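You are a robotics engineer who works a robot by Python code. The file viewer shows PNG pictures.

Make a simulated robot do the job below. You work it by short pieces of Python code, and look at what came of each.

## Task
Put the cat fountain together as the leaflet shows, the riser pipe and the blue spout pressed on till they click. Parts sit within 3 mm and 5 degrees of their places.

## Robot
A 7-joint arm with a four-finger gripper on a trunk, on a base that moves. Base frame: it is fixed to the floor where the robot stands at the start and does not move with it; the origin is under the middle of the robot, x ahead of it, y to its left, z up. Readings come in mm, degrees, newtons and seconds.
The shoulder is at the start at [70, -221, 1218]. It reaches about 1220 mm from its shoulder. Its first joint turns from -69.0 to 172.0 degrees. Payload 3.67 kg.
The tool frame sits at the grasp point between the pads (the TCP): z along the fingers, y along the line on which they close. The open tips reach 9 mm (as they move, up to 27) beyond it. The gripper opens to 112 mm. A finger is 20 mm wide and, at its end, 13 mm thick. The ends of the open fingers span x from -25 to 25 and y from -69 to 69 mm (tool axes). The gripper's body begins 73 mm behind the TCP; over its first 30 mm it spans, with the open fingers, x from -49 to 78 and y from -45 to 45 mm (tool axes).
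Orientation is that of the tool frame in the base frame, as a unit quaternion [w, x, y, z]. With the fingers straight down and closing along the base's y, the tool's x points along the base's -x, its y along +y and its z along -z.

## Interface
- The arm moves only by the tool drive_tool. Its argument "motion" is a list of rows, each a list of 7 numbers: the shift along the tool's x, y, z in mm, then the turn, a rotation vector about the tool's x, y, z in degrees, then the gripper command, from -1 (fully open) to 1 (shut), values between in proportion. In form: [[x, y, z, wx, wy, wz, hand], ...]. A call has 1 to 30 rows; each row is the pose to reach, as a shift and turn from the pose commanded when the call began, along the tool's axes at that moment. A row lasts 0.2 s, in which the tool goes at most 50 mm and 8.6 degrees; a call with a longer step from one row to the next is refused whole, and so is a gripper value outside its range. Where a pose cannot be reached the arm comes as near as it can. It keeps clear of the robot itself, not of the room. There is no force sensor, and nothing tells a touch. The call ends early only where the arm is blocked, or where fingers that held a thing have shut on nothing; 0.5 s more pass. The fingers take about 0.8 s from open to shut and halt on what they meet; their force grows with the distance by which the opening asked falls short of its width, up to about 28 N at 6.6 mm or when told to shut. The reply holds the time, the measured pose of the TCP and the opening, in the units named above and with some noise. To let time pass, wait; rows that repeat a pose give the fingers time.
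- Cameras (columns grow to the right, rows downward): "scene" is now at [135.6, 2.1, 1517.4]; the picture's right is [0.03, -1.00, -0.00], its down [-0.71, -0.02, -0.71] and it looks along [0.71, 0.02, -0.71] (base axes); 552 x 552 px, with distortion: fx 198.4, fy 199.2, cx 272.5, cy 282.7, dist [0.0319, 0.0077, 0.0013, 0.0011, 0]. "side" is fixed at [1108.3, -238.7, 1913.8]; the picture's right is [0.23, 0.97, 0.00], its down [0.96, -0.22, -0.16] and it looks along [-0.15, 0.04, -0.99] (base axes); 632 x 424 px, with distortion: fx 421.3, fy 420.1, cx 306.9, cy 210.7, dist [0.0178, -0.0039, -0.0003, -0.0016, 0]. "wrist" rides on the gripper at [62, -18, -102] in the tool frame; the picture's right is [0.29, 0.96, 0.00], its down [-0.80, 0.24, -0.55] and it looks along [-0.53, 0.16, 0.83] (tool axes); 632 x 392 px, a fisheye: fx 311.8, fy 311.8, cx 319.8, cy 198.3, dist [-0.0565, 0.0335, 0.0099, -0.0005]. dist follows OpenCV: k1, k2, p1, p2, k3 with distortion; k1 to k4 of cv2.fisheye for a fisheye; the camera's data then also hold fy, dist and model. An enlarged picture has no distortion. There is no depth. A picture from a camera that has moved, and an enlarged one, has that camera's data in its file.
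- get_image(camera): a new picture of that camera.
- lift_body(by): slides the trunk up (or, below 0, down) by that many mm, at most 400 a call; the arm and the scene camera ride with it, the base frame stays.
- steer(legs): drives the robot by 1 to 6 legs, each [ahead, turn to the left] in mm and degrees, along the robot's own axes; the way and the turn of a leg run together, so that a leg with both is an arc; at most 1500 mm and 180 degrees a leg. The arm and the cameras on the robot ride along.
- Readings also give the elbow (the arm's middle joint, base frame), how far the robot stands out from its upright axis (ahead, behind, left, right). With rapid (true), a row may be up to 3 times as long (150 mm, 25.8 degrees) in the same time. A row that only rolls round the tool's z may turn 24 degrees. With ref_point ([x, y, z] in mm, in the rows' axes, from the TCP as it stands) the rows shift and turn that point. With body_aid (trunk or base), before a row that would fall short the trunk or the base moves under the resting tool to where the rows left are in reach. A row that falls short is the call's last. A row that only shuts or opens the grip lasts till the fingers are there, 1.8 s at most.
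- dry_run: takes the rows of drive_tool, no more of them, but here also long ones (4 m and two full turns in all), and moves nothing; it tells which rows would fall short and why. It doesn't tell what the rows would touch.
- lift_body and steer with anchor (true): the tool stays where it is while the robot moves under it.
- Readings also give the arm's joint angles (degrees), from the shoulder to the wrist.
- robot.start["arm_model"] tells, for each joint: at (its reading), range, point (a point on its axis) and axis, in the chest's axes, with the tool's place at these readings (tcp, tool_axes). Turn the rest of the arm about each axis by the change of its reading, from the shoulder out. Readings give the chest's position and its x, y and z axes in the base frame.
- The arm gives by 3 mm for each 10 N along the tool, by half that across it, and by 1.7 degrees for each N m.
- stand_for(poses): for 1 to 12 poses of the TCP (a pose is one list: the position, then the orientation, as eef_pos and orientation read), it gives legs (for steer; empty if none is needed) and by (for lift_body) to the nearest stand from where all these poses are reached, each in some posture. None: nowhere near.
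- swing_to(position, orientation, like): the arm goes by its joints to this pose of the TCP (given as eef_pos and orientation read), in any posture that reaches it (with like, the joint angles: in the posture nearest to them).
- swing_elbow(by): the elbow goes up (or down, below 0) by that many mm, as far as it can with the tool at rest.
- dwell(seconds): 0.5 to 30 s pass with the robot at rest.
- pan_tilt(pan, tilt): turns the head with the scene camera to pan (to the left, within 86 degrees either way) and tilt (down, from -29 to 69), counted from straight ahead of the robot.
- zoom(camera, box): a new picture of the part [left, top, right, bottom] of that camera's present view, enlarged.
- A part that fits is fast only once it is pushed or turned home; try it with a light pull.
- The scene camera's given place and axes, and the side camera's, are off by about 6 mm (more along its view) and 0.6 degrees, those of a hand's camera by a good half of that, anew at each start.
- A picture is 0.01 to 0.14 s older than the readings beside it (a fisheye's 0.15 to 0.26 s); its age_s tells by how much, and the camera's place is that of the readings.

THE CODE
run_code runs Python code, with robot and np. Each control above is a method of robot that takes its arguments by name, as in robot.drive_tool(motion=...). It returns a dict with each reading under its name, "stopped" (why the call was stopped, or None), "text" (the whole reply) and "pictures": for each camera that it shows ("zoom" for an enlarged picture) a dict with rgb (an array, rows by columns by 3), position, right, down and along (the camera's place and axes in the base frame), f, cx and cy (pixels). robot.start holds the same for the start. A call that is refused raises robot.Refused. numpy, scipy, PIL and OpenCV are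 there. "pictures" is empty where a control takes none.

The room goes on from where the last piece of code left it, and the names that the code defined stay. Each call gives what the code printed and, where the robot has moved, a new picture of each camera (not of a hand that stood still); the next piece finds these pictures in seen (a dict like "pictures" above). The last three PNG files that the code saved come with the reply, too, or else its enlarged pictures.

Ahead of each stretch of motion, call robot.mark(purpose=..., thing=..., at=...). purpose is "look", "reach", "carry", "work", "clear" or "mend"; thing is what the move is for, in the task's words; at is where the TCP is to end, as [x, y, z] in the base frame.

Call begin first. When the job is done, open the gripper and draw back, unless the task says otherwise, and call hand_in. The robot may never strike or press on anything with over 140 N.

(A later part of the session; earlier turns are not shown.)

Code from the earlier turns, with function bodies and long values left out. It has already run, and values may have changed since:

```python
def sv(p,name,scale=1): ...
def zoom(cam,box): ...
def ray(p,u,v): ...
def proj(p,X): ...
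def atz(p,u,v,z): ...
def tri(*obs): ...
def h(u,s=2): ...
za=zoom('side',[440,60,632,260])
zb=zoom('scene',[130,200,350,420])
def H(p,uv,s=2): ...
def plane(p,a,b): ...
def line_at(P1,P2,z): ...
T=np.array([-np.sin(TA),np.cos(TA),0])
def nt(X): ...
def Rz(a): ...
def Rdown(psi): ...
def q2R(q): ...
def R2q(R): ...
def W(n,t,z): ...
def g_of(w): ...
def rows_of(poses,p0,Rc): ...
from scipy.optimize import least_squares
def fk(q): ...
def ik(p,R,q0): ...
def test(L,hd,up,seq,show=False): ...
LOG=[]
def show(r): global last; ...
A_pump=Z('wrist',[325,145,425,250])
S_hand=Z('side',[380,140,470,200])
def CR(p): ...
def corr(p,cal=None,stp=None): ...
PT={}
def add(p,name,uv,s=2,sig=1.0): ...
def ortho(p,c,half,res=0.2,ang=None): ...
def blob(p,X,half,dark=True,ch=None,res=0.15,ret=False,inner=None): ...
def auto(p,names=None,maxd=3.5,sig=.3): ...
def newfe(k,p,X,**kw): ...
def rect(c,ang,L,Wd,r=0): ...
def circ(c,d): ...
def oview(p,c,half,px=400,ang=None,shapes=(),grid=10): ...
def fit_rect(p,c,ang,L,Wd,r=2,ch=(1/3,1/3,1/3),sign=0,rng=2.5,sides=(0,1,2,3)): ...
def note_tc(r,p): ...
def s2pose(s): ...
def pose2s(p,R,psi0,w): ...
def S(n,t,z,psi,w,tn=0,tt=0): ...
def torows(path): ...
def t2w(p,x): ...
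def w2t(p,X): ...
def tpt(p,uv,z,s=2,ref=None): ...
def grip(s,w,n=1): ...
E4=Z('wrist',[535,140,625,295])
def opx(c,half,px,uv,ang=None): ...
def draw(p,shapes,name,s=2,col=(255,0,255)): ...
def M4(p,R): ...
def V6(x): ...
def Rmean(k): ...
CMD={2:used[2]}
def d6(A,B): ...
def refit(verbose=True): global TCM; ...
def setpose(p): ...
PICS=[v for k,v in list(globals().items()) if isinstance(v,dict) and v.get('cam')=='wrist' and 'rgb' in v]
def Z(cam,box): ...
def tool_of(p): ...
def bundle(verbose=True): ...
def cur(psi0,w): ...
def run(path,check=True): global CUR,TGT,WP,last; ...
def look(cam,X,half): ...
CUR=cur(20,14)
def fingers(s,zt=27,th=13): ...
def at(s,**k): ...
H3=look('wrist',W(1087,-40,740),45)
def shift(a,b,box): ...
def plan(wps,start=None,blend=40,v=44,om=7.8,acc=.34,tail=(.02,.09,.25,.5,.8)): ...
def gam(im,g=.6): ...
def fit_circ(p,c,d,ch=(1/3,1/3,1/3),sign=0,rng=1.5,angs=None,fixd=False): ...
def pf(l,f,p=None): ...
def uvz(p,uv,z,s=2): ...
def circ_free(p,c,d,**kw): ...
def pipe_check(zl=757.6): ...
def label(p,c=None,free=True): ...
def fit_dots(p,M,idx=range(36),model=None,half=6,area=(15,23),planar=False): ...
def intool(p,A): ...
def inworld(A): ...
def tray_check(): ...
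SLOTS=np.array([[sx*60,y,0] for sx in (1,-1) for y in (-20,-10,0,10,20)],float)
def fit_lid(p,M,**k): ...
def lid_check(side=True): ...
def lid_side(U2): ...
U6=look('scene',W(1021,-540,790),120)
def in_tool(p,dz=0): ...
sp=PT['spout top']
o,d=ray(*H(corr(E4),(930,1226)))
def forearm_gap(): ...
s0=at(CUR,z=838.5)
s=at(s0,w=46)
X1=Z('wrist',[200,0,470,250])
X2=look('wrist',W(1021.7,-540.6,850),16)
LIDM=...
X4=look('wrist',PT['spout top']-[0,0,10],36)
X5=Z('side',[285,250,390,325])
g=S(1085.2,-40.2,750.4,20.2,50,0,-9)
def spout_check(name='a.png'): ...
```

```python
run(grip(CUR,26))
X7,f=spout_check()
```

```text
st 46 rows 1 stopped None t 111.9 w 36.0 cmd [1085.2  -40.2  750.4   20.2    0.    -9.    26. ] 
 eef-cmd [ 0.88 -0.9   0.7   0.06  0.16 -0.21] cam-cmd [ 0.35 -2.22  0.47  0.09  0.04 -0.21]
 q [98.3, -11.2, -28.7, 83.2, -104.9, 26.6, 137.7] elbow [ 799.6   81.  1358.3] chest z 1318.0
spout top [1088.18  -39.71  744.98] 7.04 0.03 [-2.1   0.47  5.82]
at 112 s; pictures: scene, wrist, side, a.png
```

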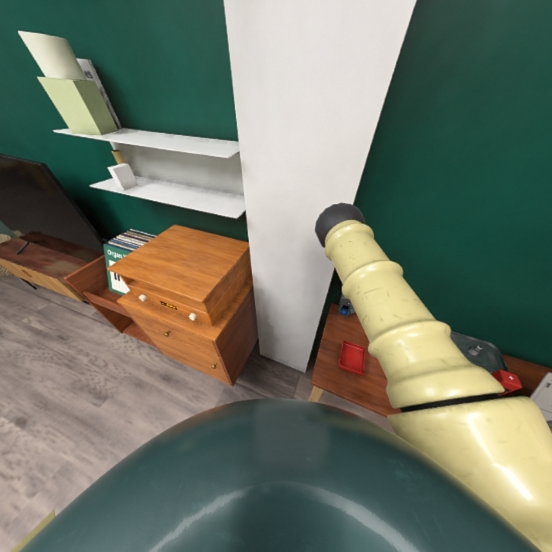

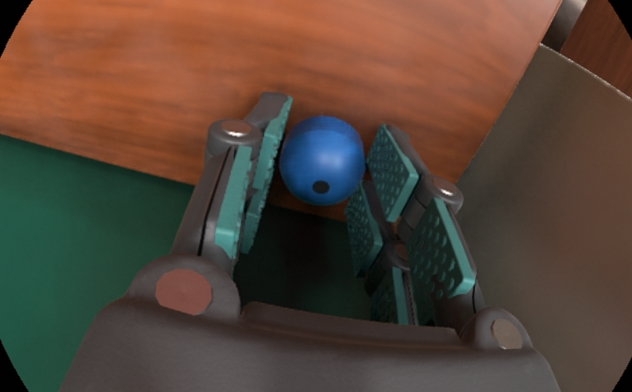

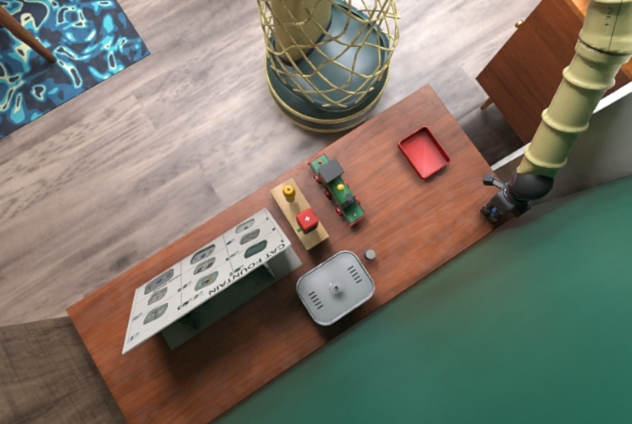

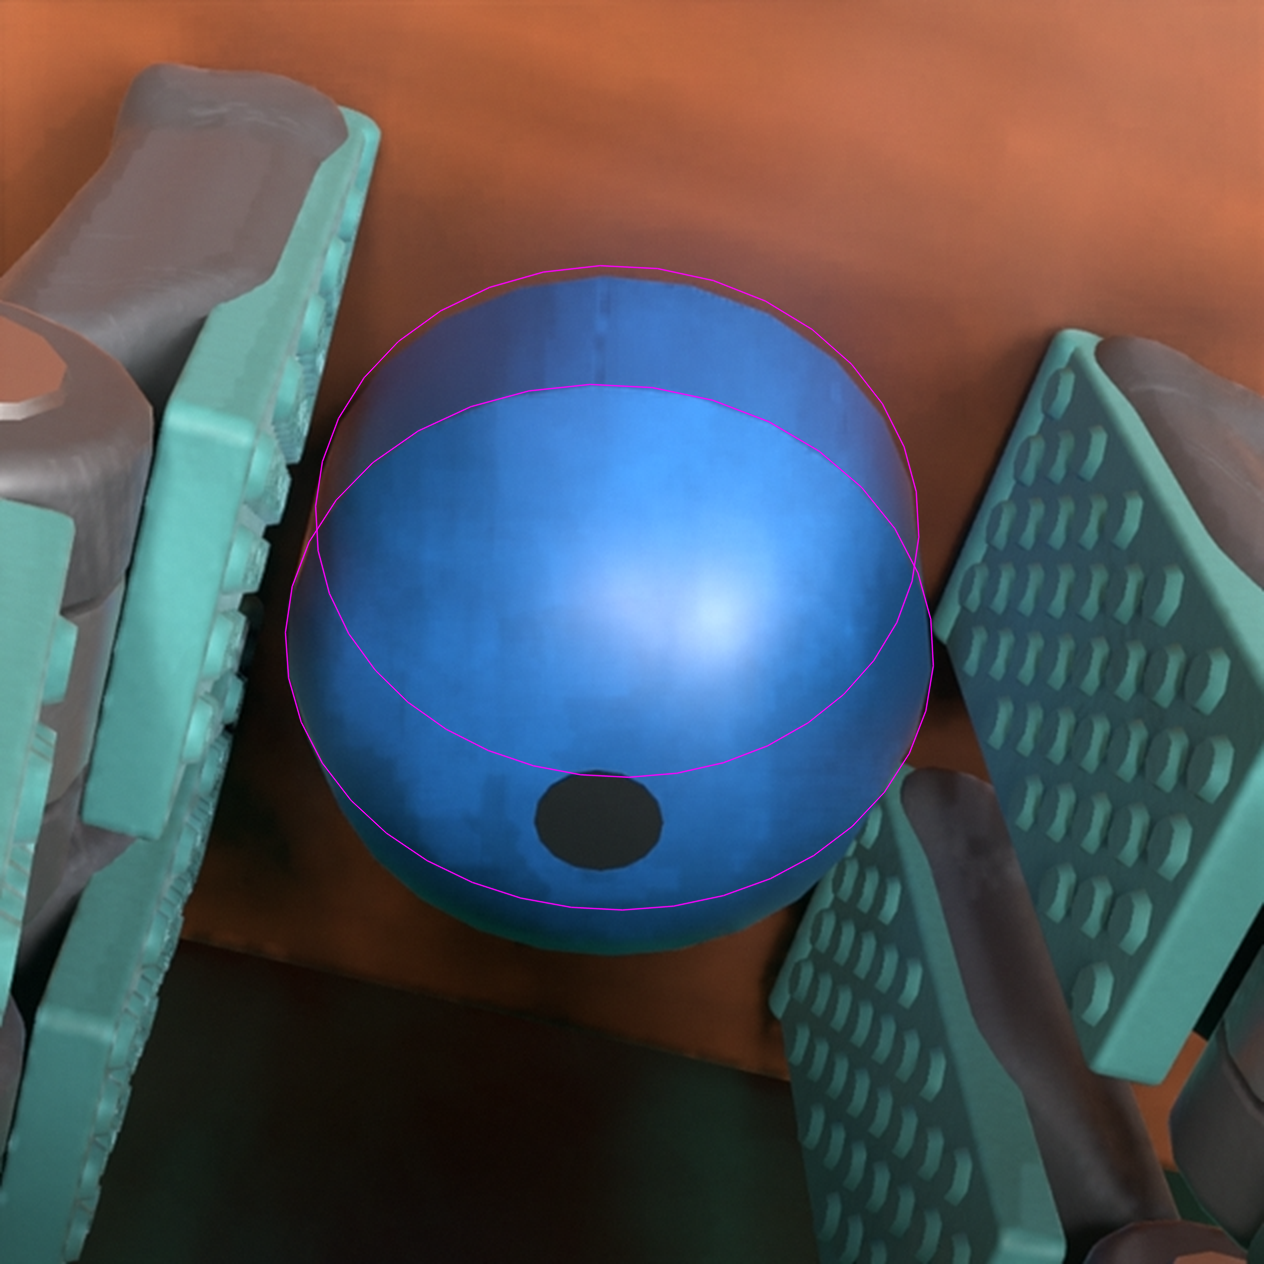

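```python
def tl(psi): a=np.radians(psi-20.2);return 9*np.sin(a),-9*np.cos(a)
robot.mark(purpose='carry',thing='blue spout',at=list(W(1021.9,-543.3,870)))
run(plan([S(1066,-42,825,20.2,26,*tl(20.2)),S(1024,-400,903,100,26,*tl(100)),S(1021.9,-543.3,903,110.2,26,*tl(110.2)),S(1021.9,-543.3,889,110.2,26,*tl(110.2))],blend=[45,60,10,0],v=40,acc=.25))
X8,f=spout_check()
def pipe_in_view(z=808.3):
    X9=Z('wrist',[200,0,470,250])
    with np.printoptions(precision=2):
        M=LIDM.copy();M[2,3]=z
        A,n,e=fit_lid(X9,M);print('lid',inworld(A),n,e)
    return A,X9
A,X9=pipe_in_view();sv(X9,'b.png',2)
XS=look('scene',W(1021.7,-540,850),50);sv(XS,'c.png',2)
```

```text
st 47 rows 21 stopped None t 116.9 w 36.0 cmd [1021.9 -543.3  889.   110.2    9.    -0.    26. ] 
 eef-cmd [-0.71 -0.37 -1.4  -0.07  0.32  0.09] cam-cmd [ 1.15 -1.31 -1.44 -0.05  0.15  0.12]
 q [116.3, 35.1, -36.6, 80.6, -139.2, 44.3, 30.6] elbow [ 816.1 -338.8 1475.6] chest z 1317.9
spout top [1021.99 -540.5   883.58] 7.12 0.03 [-1.92 -0.11  5.79]
lid [1022.32 -539.33  808.31  110.2     0.09    0.5 ] 4 0.009002369433659396
at 117 s; pictures: scene, wrist, side, a.png, b.png, c.png
```

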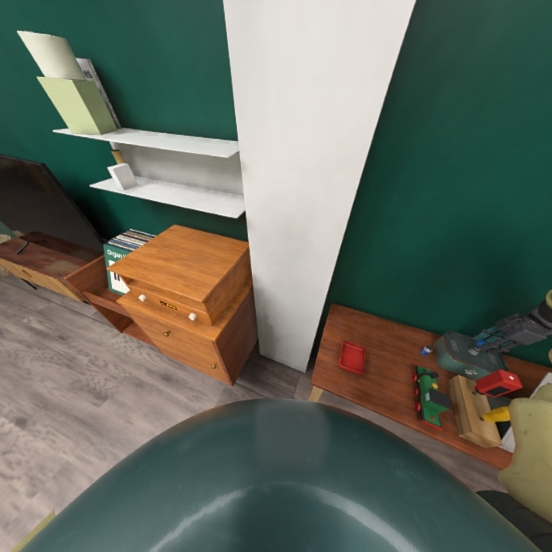

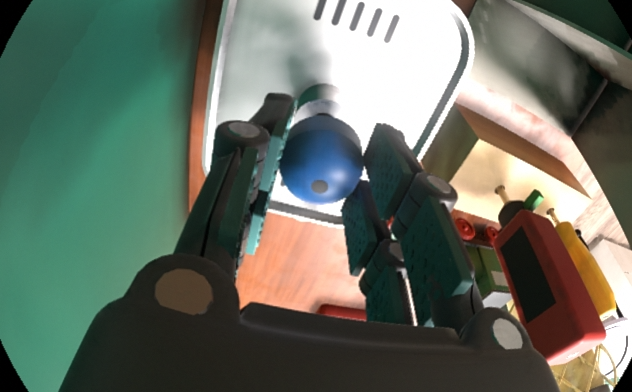

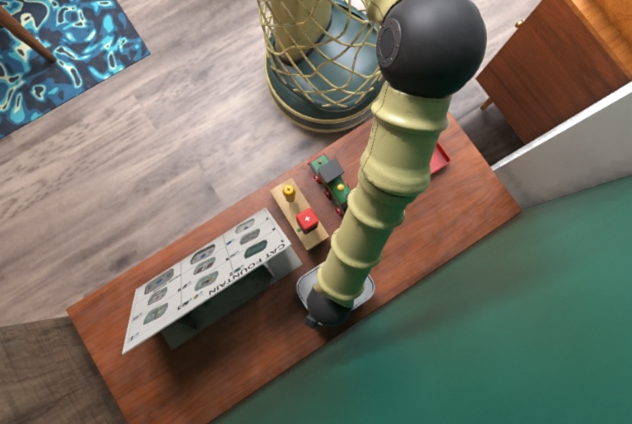

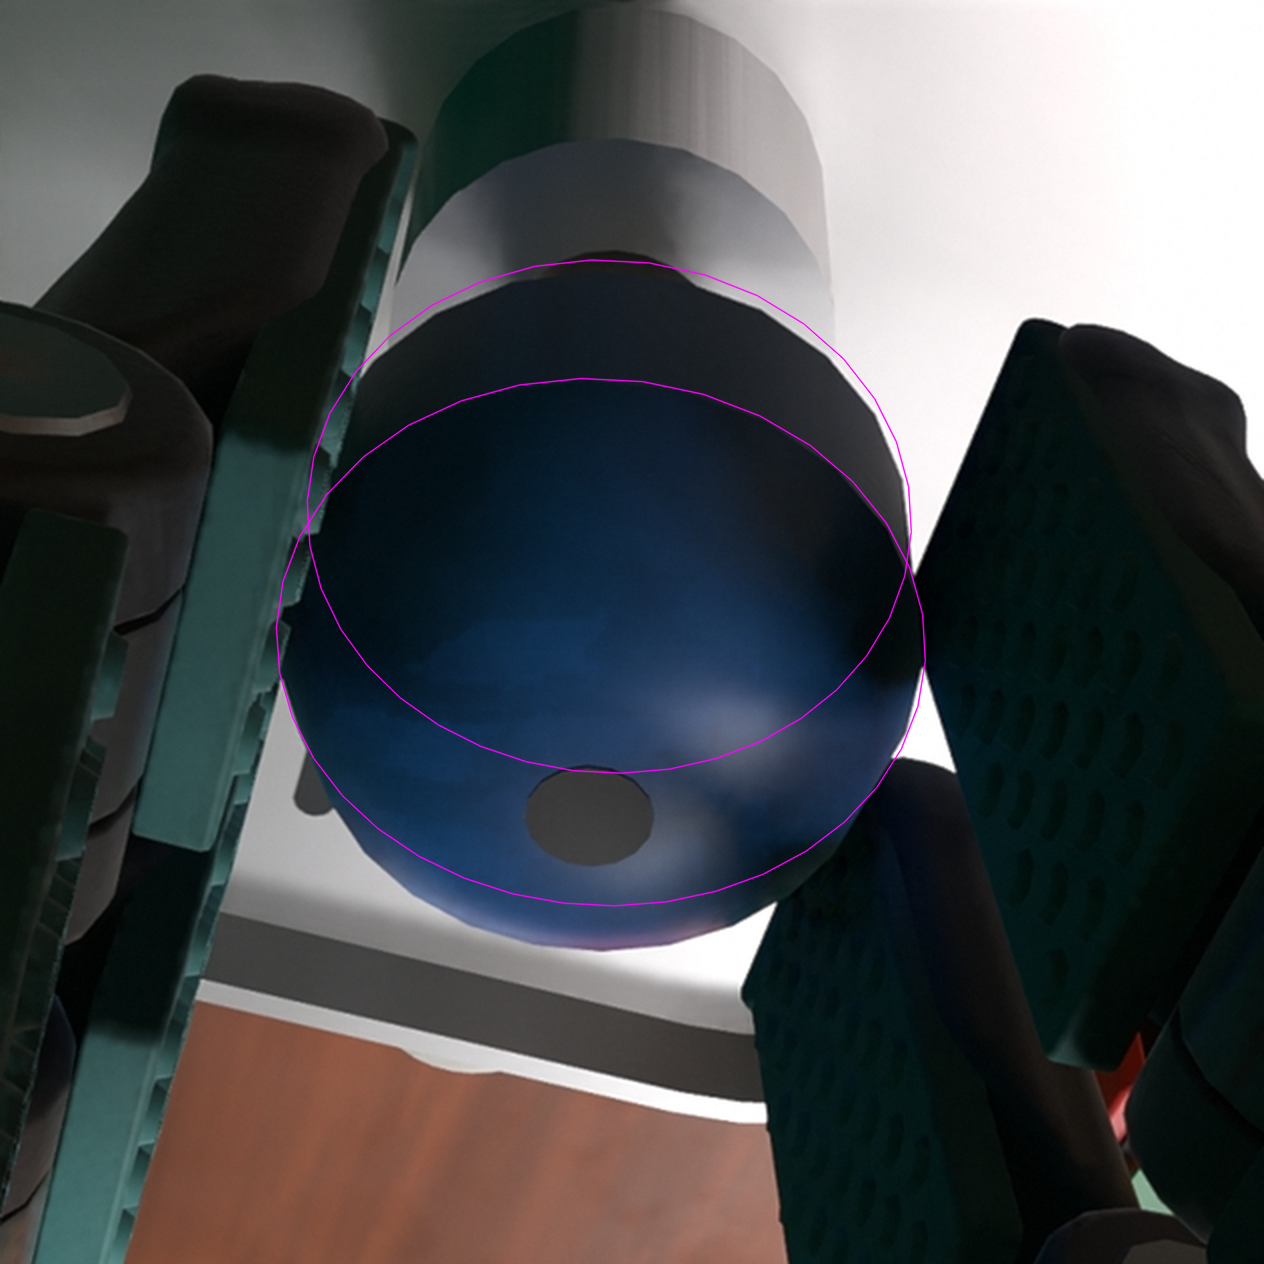

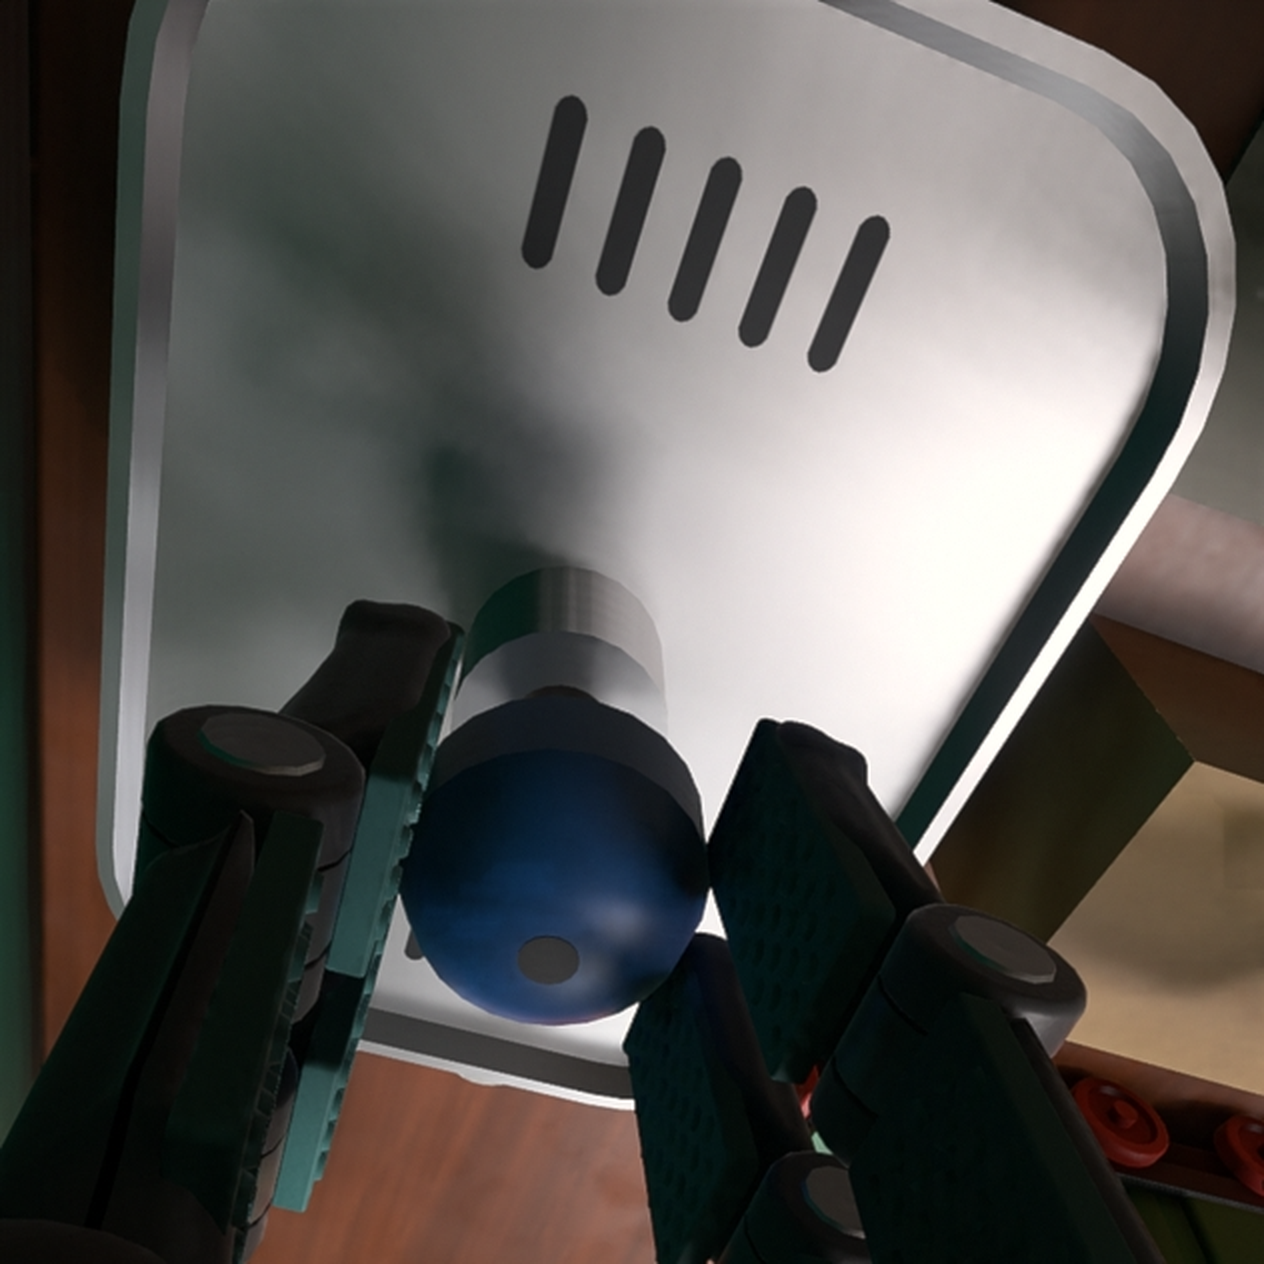

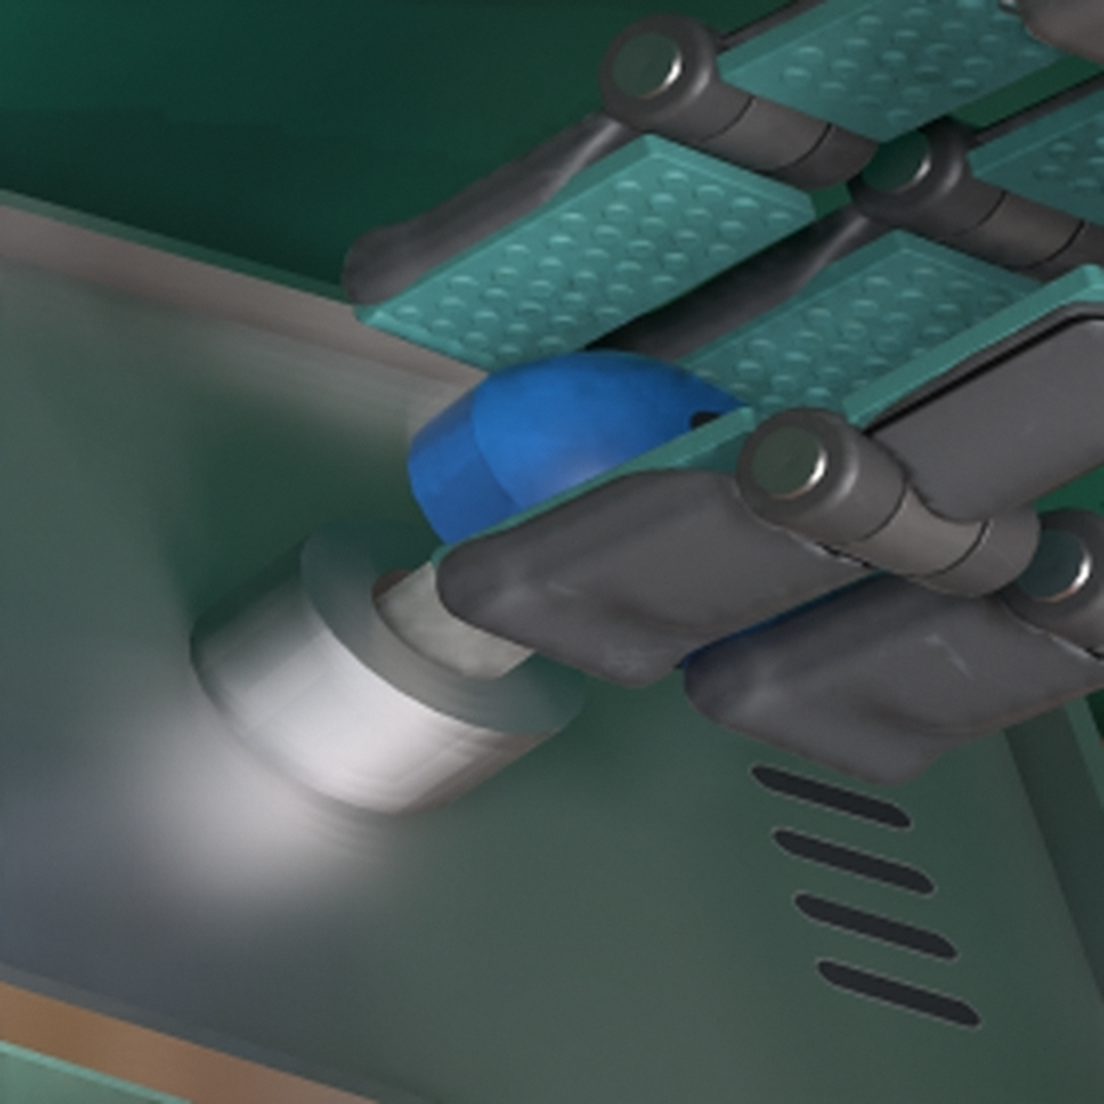

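```python
pf('hub top',fit_circ(X8,W(1022.3,-539.4,831.2),32,angs=np.arange(230,360,3),rng=1.2))
pf('spout bottom',fit_circ(X8,f[0]-[0,0,26.4],38,sign=1,angs=np.r_[215:285:2,320:355:2],rng=1.2,fixd=True))
robot.mark(purpose='work',thing='blue spout (press on till it clicks)',at=list(W(1021.4,-543,870)))
s1=at(CUR,n=1021.4,t=-543,z=887)
run([s1]+plan([at(s1,z=864.5)],start=s1,v=4.5,acc=.7,tail=(.2,.5)))
X10,f=spout_check()
def lid_z(X9):
    P=[blob(X9,uv,14) for uv in ()]
for z in (802,805):
    try: A,X9=pipe_in_view(z)
    except Exception as e: print(e)
XS=look('scene',W(1021.7,-540,840),50);sv(XS,'c.png',2)
```

```text
hub top [1022.25 -539.21  831.2 ] 32.17 0.03 
spout bottom [1021.97 -539.97  857.18] 38.0 0.06 
st 48 rows 8 stopped None t 118.6 w 36.0 cmd [1021.4 -543.   864.5  110.2    9.    -0.    26. ] 
 eef-cmd [-0.67 -0.18  4.4  -0.25  0.19  0.08] cam-cmd [ 0.82 -0.82  5.09 -0.11  0.14  0.2 ]
 q [114.0, 35.7, -35.3, 79.5, -138.2, 43.7, 30.1] elbow [ 822.8 -339.9 1455.3] chest z 1318.2
spout top [1021.49 -540.2   859.08] 7.12 0.03 [-1.92 -0.11  5.79]
lid [1022.33 -539.23  802.45  110.13   -0.88   -0.13] 4 0.005512015577409102
lid [1022.3  -539.22  803.96  110.15    0.57   -0.25] 4 0.006724218096593404
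at 119 s; pictures: scene, wrist, side, a.png, c.png
```

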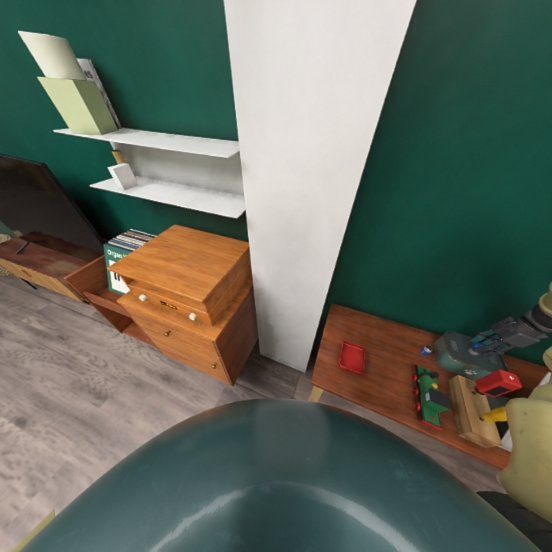

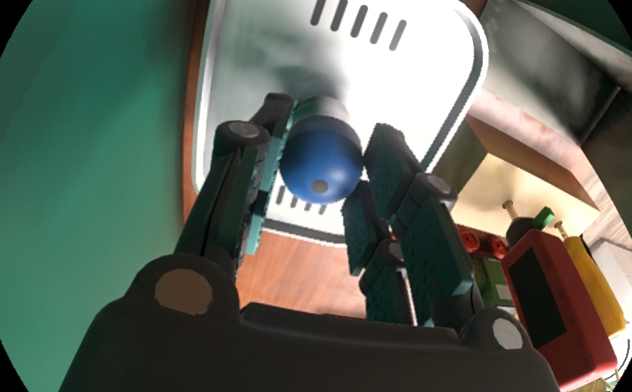

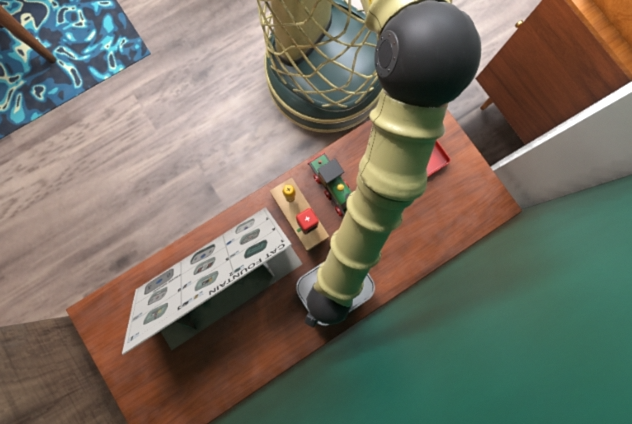

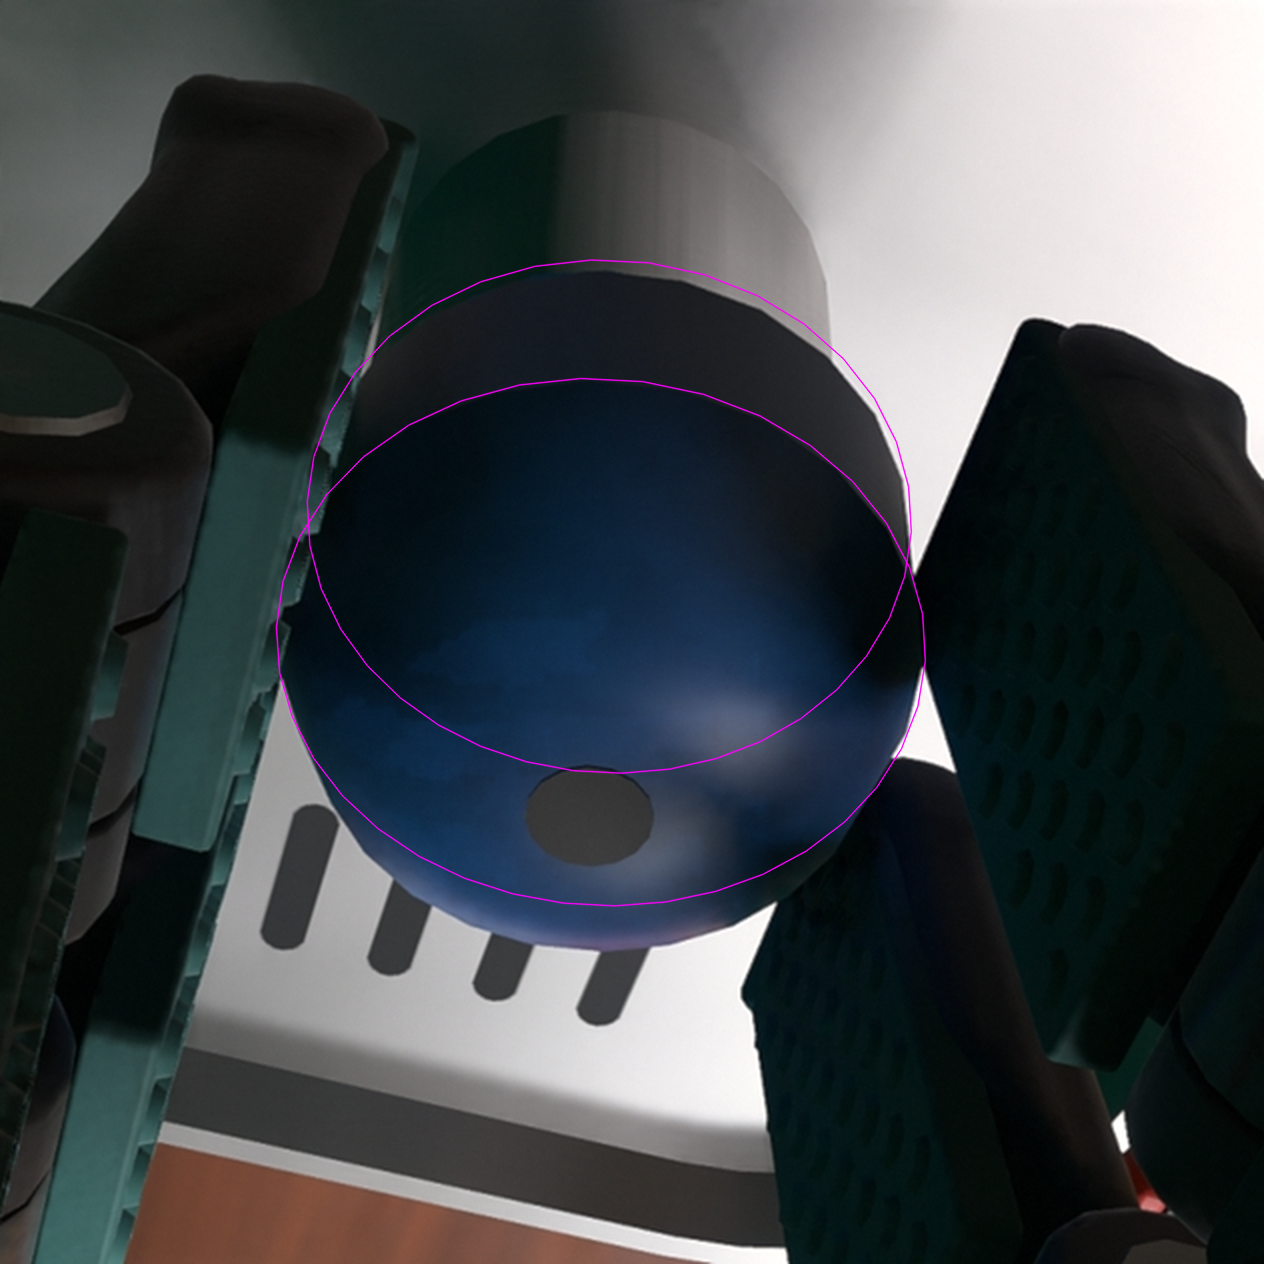

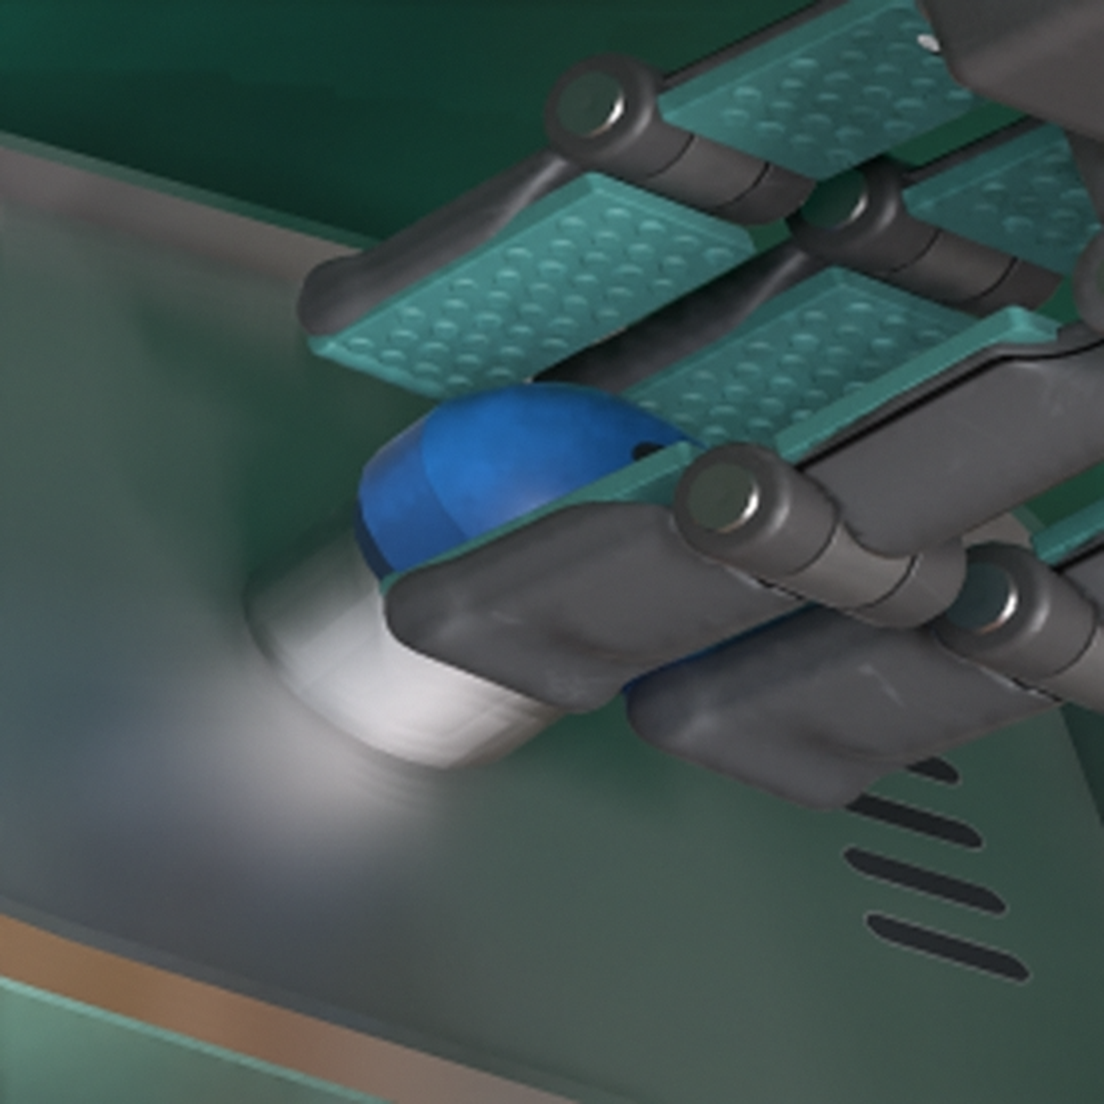

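```python
def hand_offset(zguess):
    """actual minus commanded hand position, from the lid's slots and rim"""
    p=Z('wrist',[185,0,500,255]);q=corr(p)
    M=M4(W(1022.3,-539.25,808.3),Rdown(110.15));U=[];Xs=[]
    for i in range(5):
        X=M[:3,:3]@SLOTS[i]+M[:3,3];b=blob(p,X-[0,0,zguess],13,ret=True)
        if b is not None and 55<b[1]<75: U.append(proj(q,b[0])[0]);Xs.append(X)
    X=M[:3,3]+[0,0,8]-[0,0,zguess]
    f=fit_rect(p,X,20.15,140,180,r=36,sides=(0,2),sign=-1)
    s=least_squares(lambda d:(proj(q,np.array(Xs)-d)-np.array(U)).ravel(),np.zeros(3))
    with np.printoptions(precision=2): print('offset',nt(s.x),len(U),'by rim width',round(zguess+(q['position'][2]-X[2])*(140/f[2]-1),2),'chest',last['chest position'],last['chest axes'][2])
    return p
Pa=hand_offset(5)
run(plan([at(CUR,z=860)],v=2.5,acc=.8,tail=(.3,.8)))
X10,f=spout_check();Pb=hand_offset(9.5)
with np.printoptions(precision=2): print(shift(Pa,Pb,[200,30,480,220]))
```

```text
offset [ 0.01 -0.07  5.16] 5 by rim width 5.06 chest [191.4, 69.2, 1318.2] [-0.0003, -0.0002, 1.0]
st 49 rows 3 stopped None t 119.6 w 36.0 cmd [1021.4 -543.   860.   110.2    9.    -0.    26. ] 
 eef-cmd [-0.76 -0.15  8.8  -0.25  0.18  0.23] cam-cmd [ 0.7  -0.68  9.52 -0.14  0.05  0.22]
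 q [113.8, 35.7, -35.3, 79.3, -138.0, 43.7, 30.0] elbow [ 819.2 -342.  1456.1] chest z 1318.0
spout top [1021.48 -540.2   854.58] 7.12 0.03 [-1.92 -0.1   5.79]
offset [ 0.3  -0.09  9.6 ] 5 by rim width 9.52 chest [189.0, 69.0, 1318.0] [-0.0014, 0.0001, 1.0]
[0.92 0.52]
at 120 s; pictures: scene, wrist, side, a.png
```

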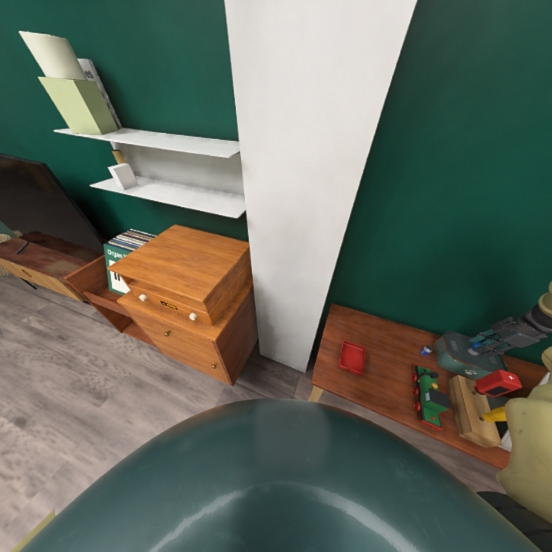

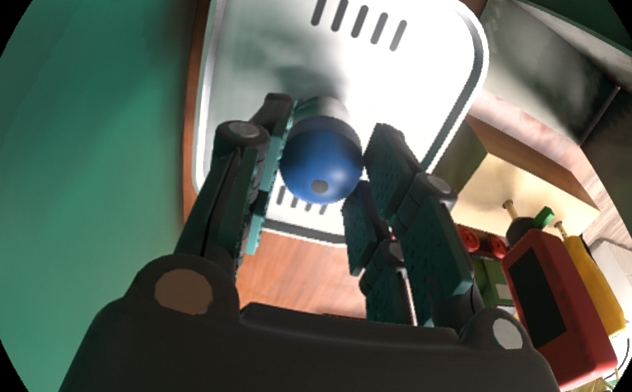

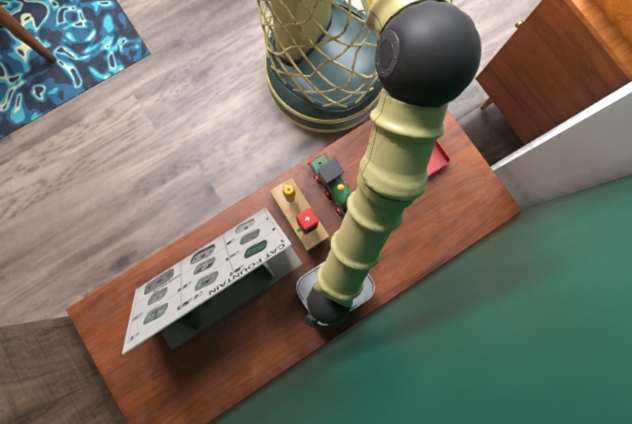

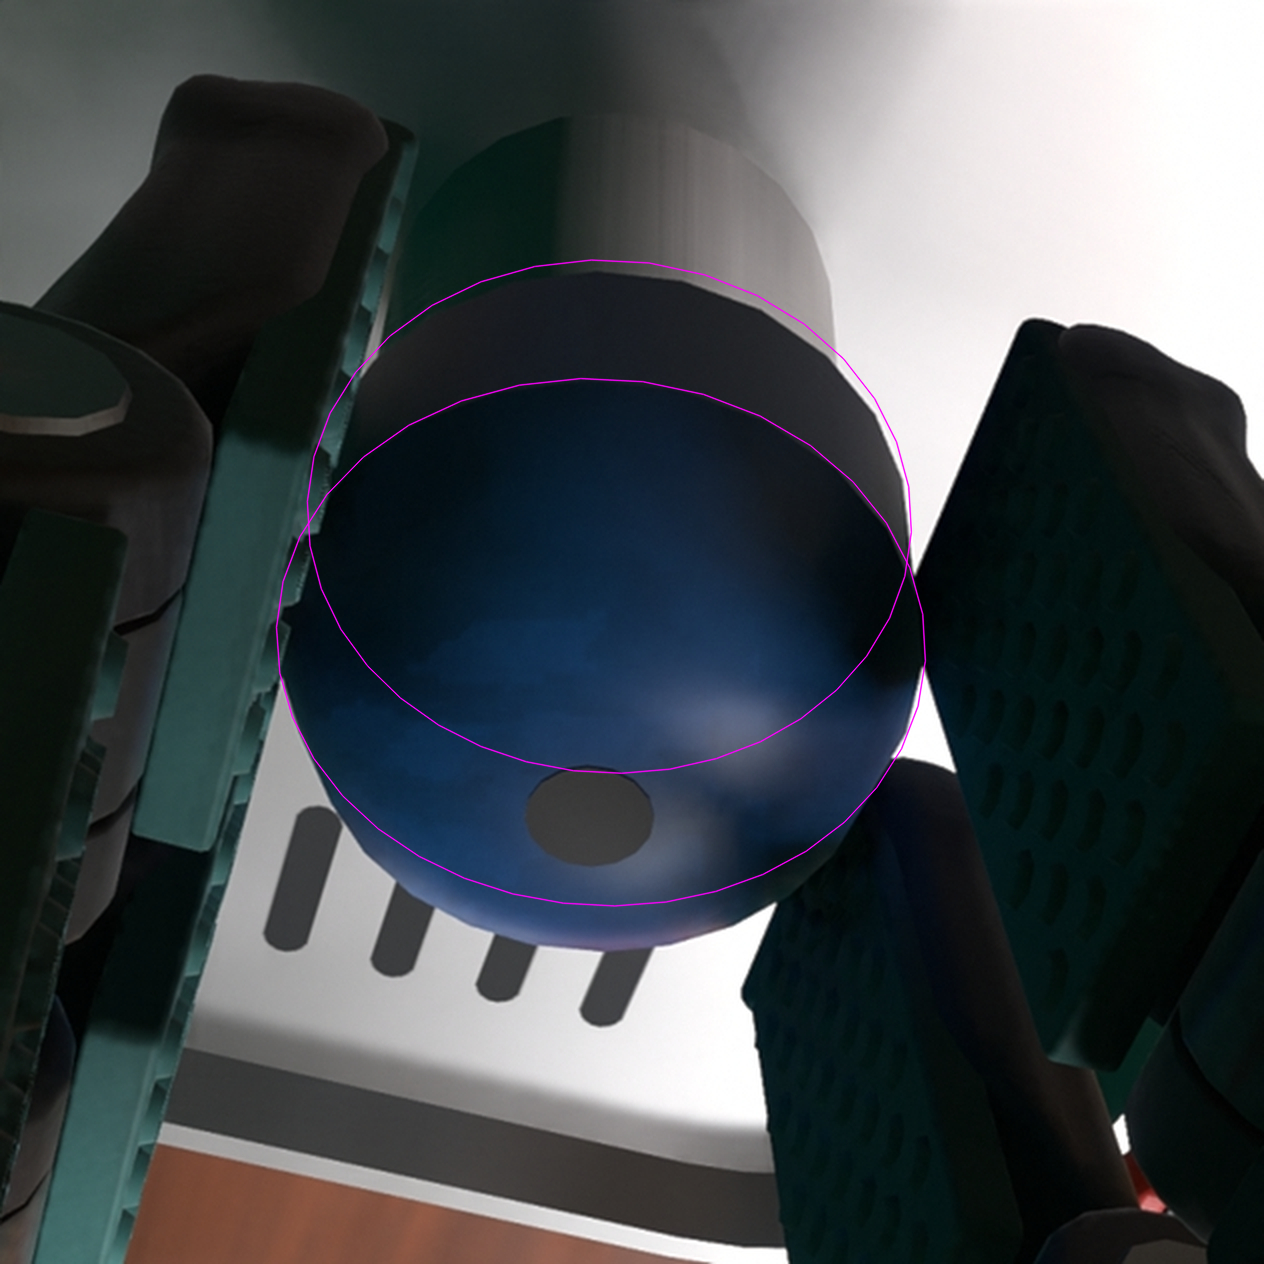

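```python
run(plan([at(CUR,z=872.8)],v=5,acc=.6,tail=(.03,.2,.6)))
X10,f=spout_check();Pc=hand_offset(-.5)
```

```text
st 50 rows 6 stopped None t 121.0 w 36.0 cmd [1021.4 -543.   872.8  110.2    9.    -0.    26. ] 
 eef-cmd [-0.28  0.32 -0.9  -0.07  0.31  0.25] cam-cmd [-0.28 -0.15 -2.51 -0.18  0.13  0.12]
 q [114.4, 35.4, -35.8, 80.0, -137.8, 43.8, 29.8] elbow [ 822.1 -340.5 1460.8] chest z 1317.8
spout top [1021.47 -540.19  867.38] 7.12 0.03 [-1.93 -0.1   5.79]
offset [-0.18 -0.06 -1.04] 5 by rim width -1.11 chest [193.2, 68.7, 1317.8] [0.0011, -0.0006, 1.0]
at 121 s; pictures: scene, wrist, side, a.png
```

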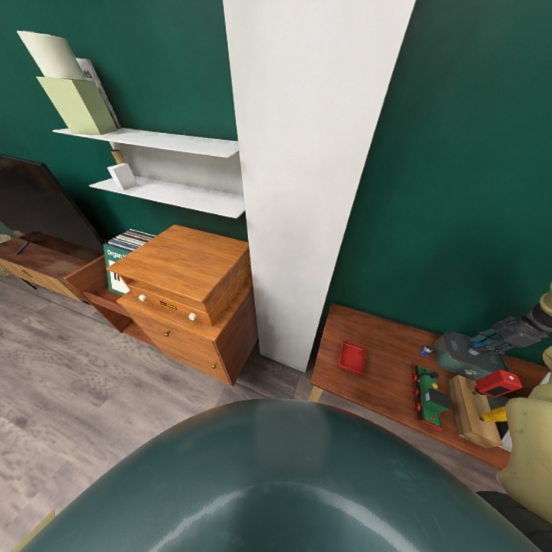

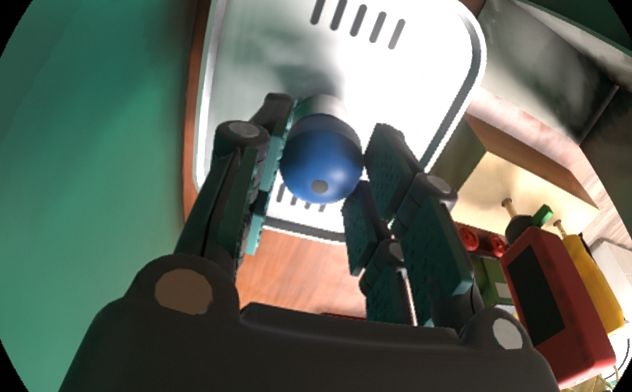

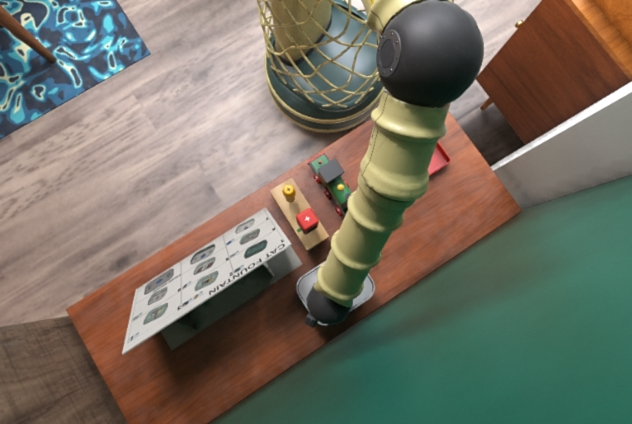

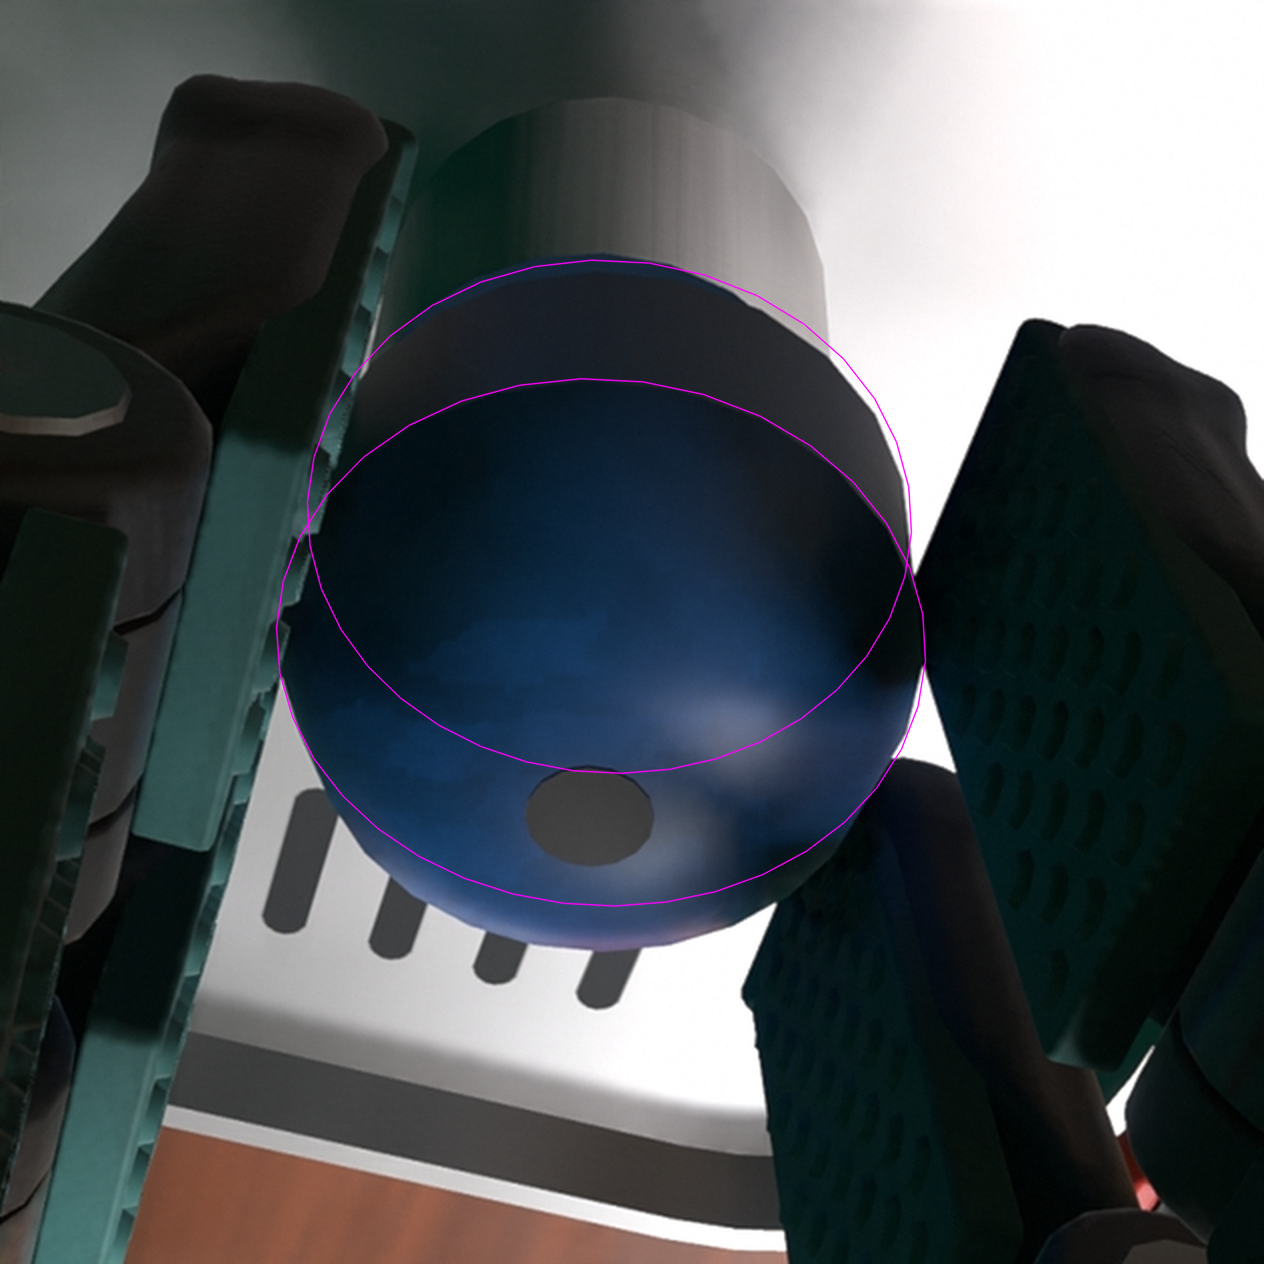

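```python
def off_of(p,zguess):
    q=corr(p);M=M4(W(1022.3,-539.25,808.3),Rdown(110.15));U=[];Xs=[]
    for i in range(5):
        X=M[:3,:3]@SLOTS[i]+M[:3,3];b=blob(p,X-[0,0,zguess],12,ret=True)
        if b is not None and 55<b[1]<75: U.append(proj(q,b[0])[0]);Xs.append(X)
    s=least_squares(lambda d:(proj(q,np.array(Xs)-d)-np.array(U)).ravel(),np.zeros(3));return nt(s.x),len(U)
p47=[p for p in PICS if p['st']==47 and p['cam']=='wrist' and p.get('dist') is None][-1]
with np.printoptions(precision=2): print(off_of(p47,0),off_of(Pc,-1))
for l in LOG[-4:]: print(l['chest position'],l['chest axes'][2])
XS=look('scene',W(1021.7,-540,835),32);sv(gam(XS['rgb']),'c.png',2)
```

```text
(array([-0.09,  0.08, -0.05]), 5) (array([-0.18, -0.07, -1.04]), 5)
[192.8, 69.7, 1317.9] [0.001, -0.0007, 1.0]
[191.4, 69.2, 1318.2] [-0.0003, -0.0002, 1.0]
[189.0, 69.0, 1318.0] [-0.0014, 0.0001, 1.0]
[193.2, 68.7, 1317.8] [0.0011, -0.0006, 1.0]
at 121 s; pictures: c.png
```

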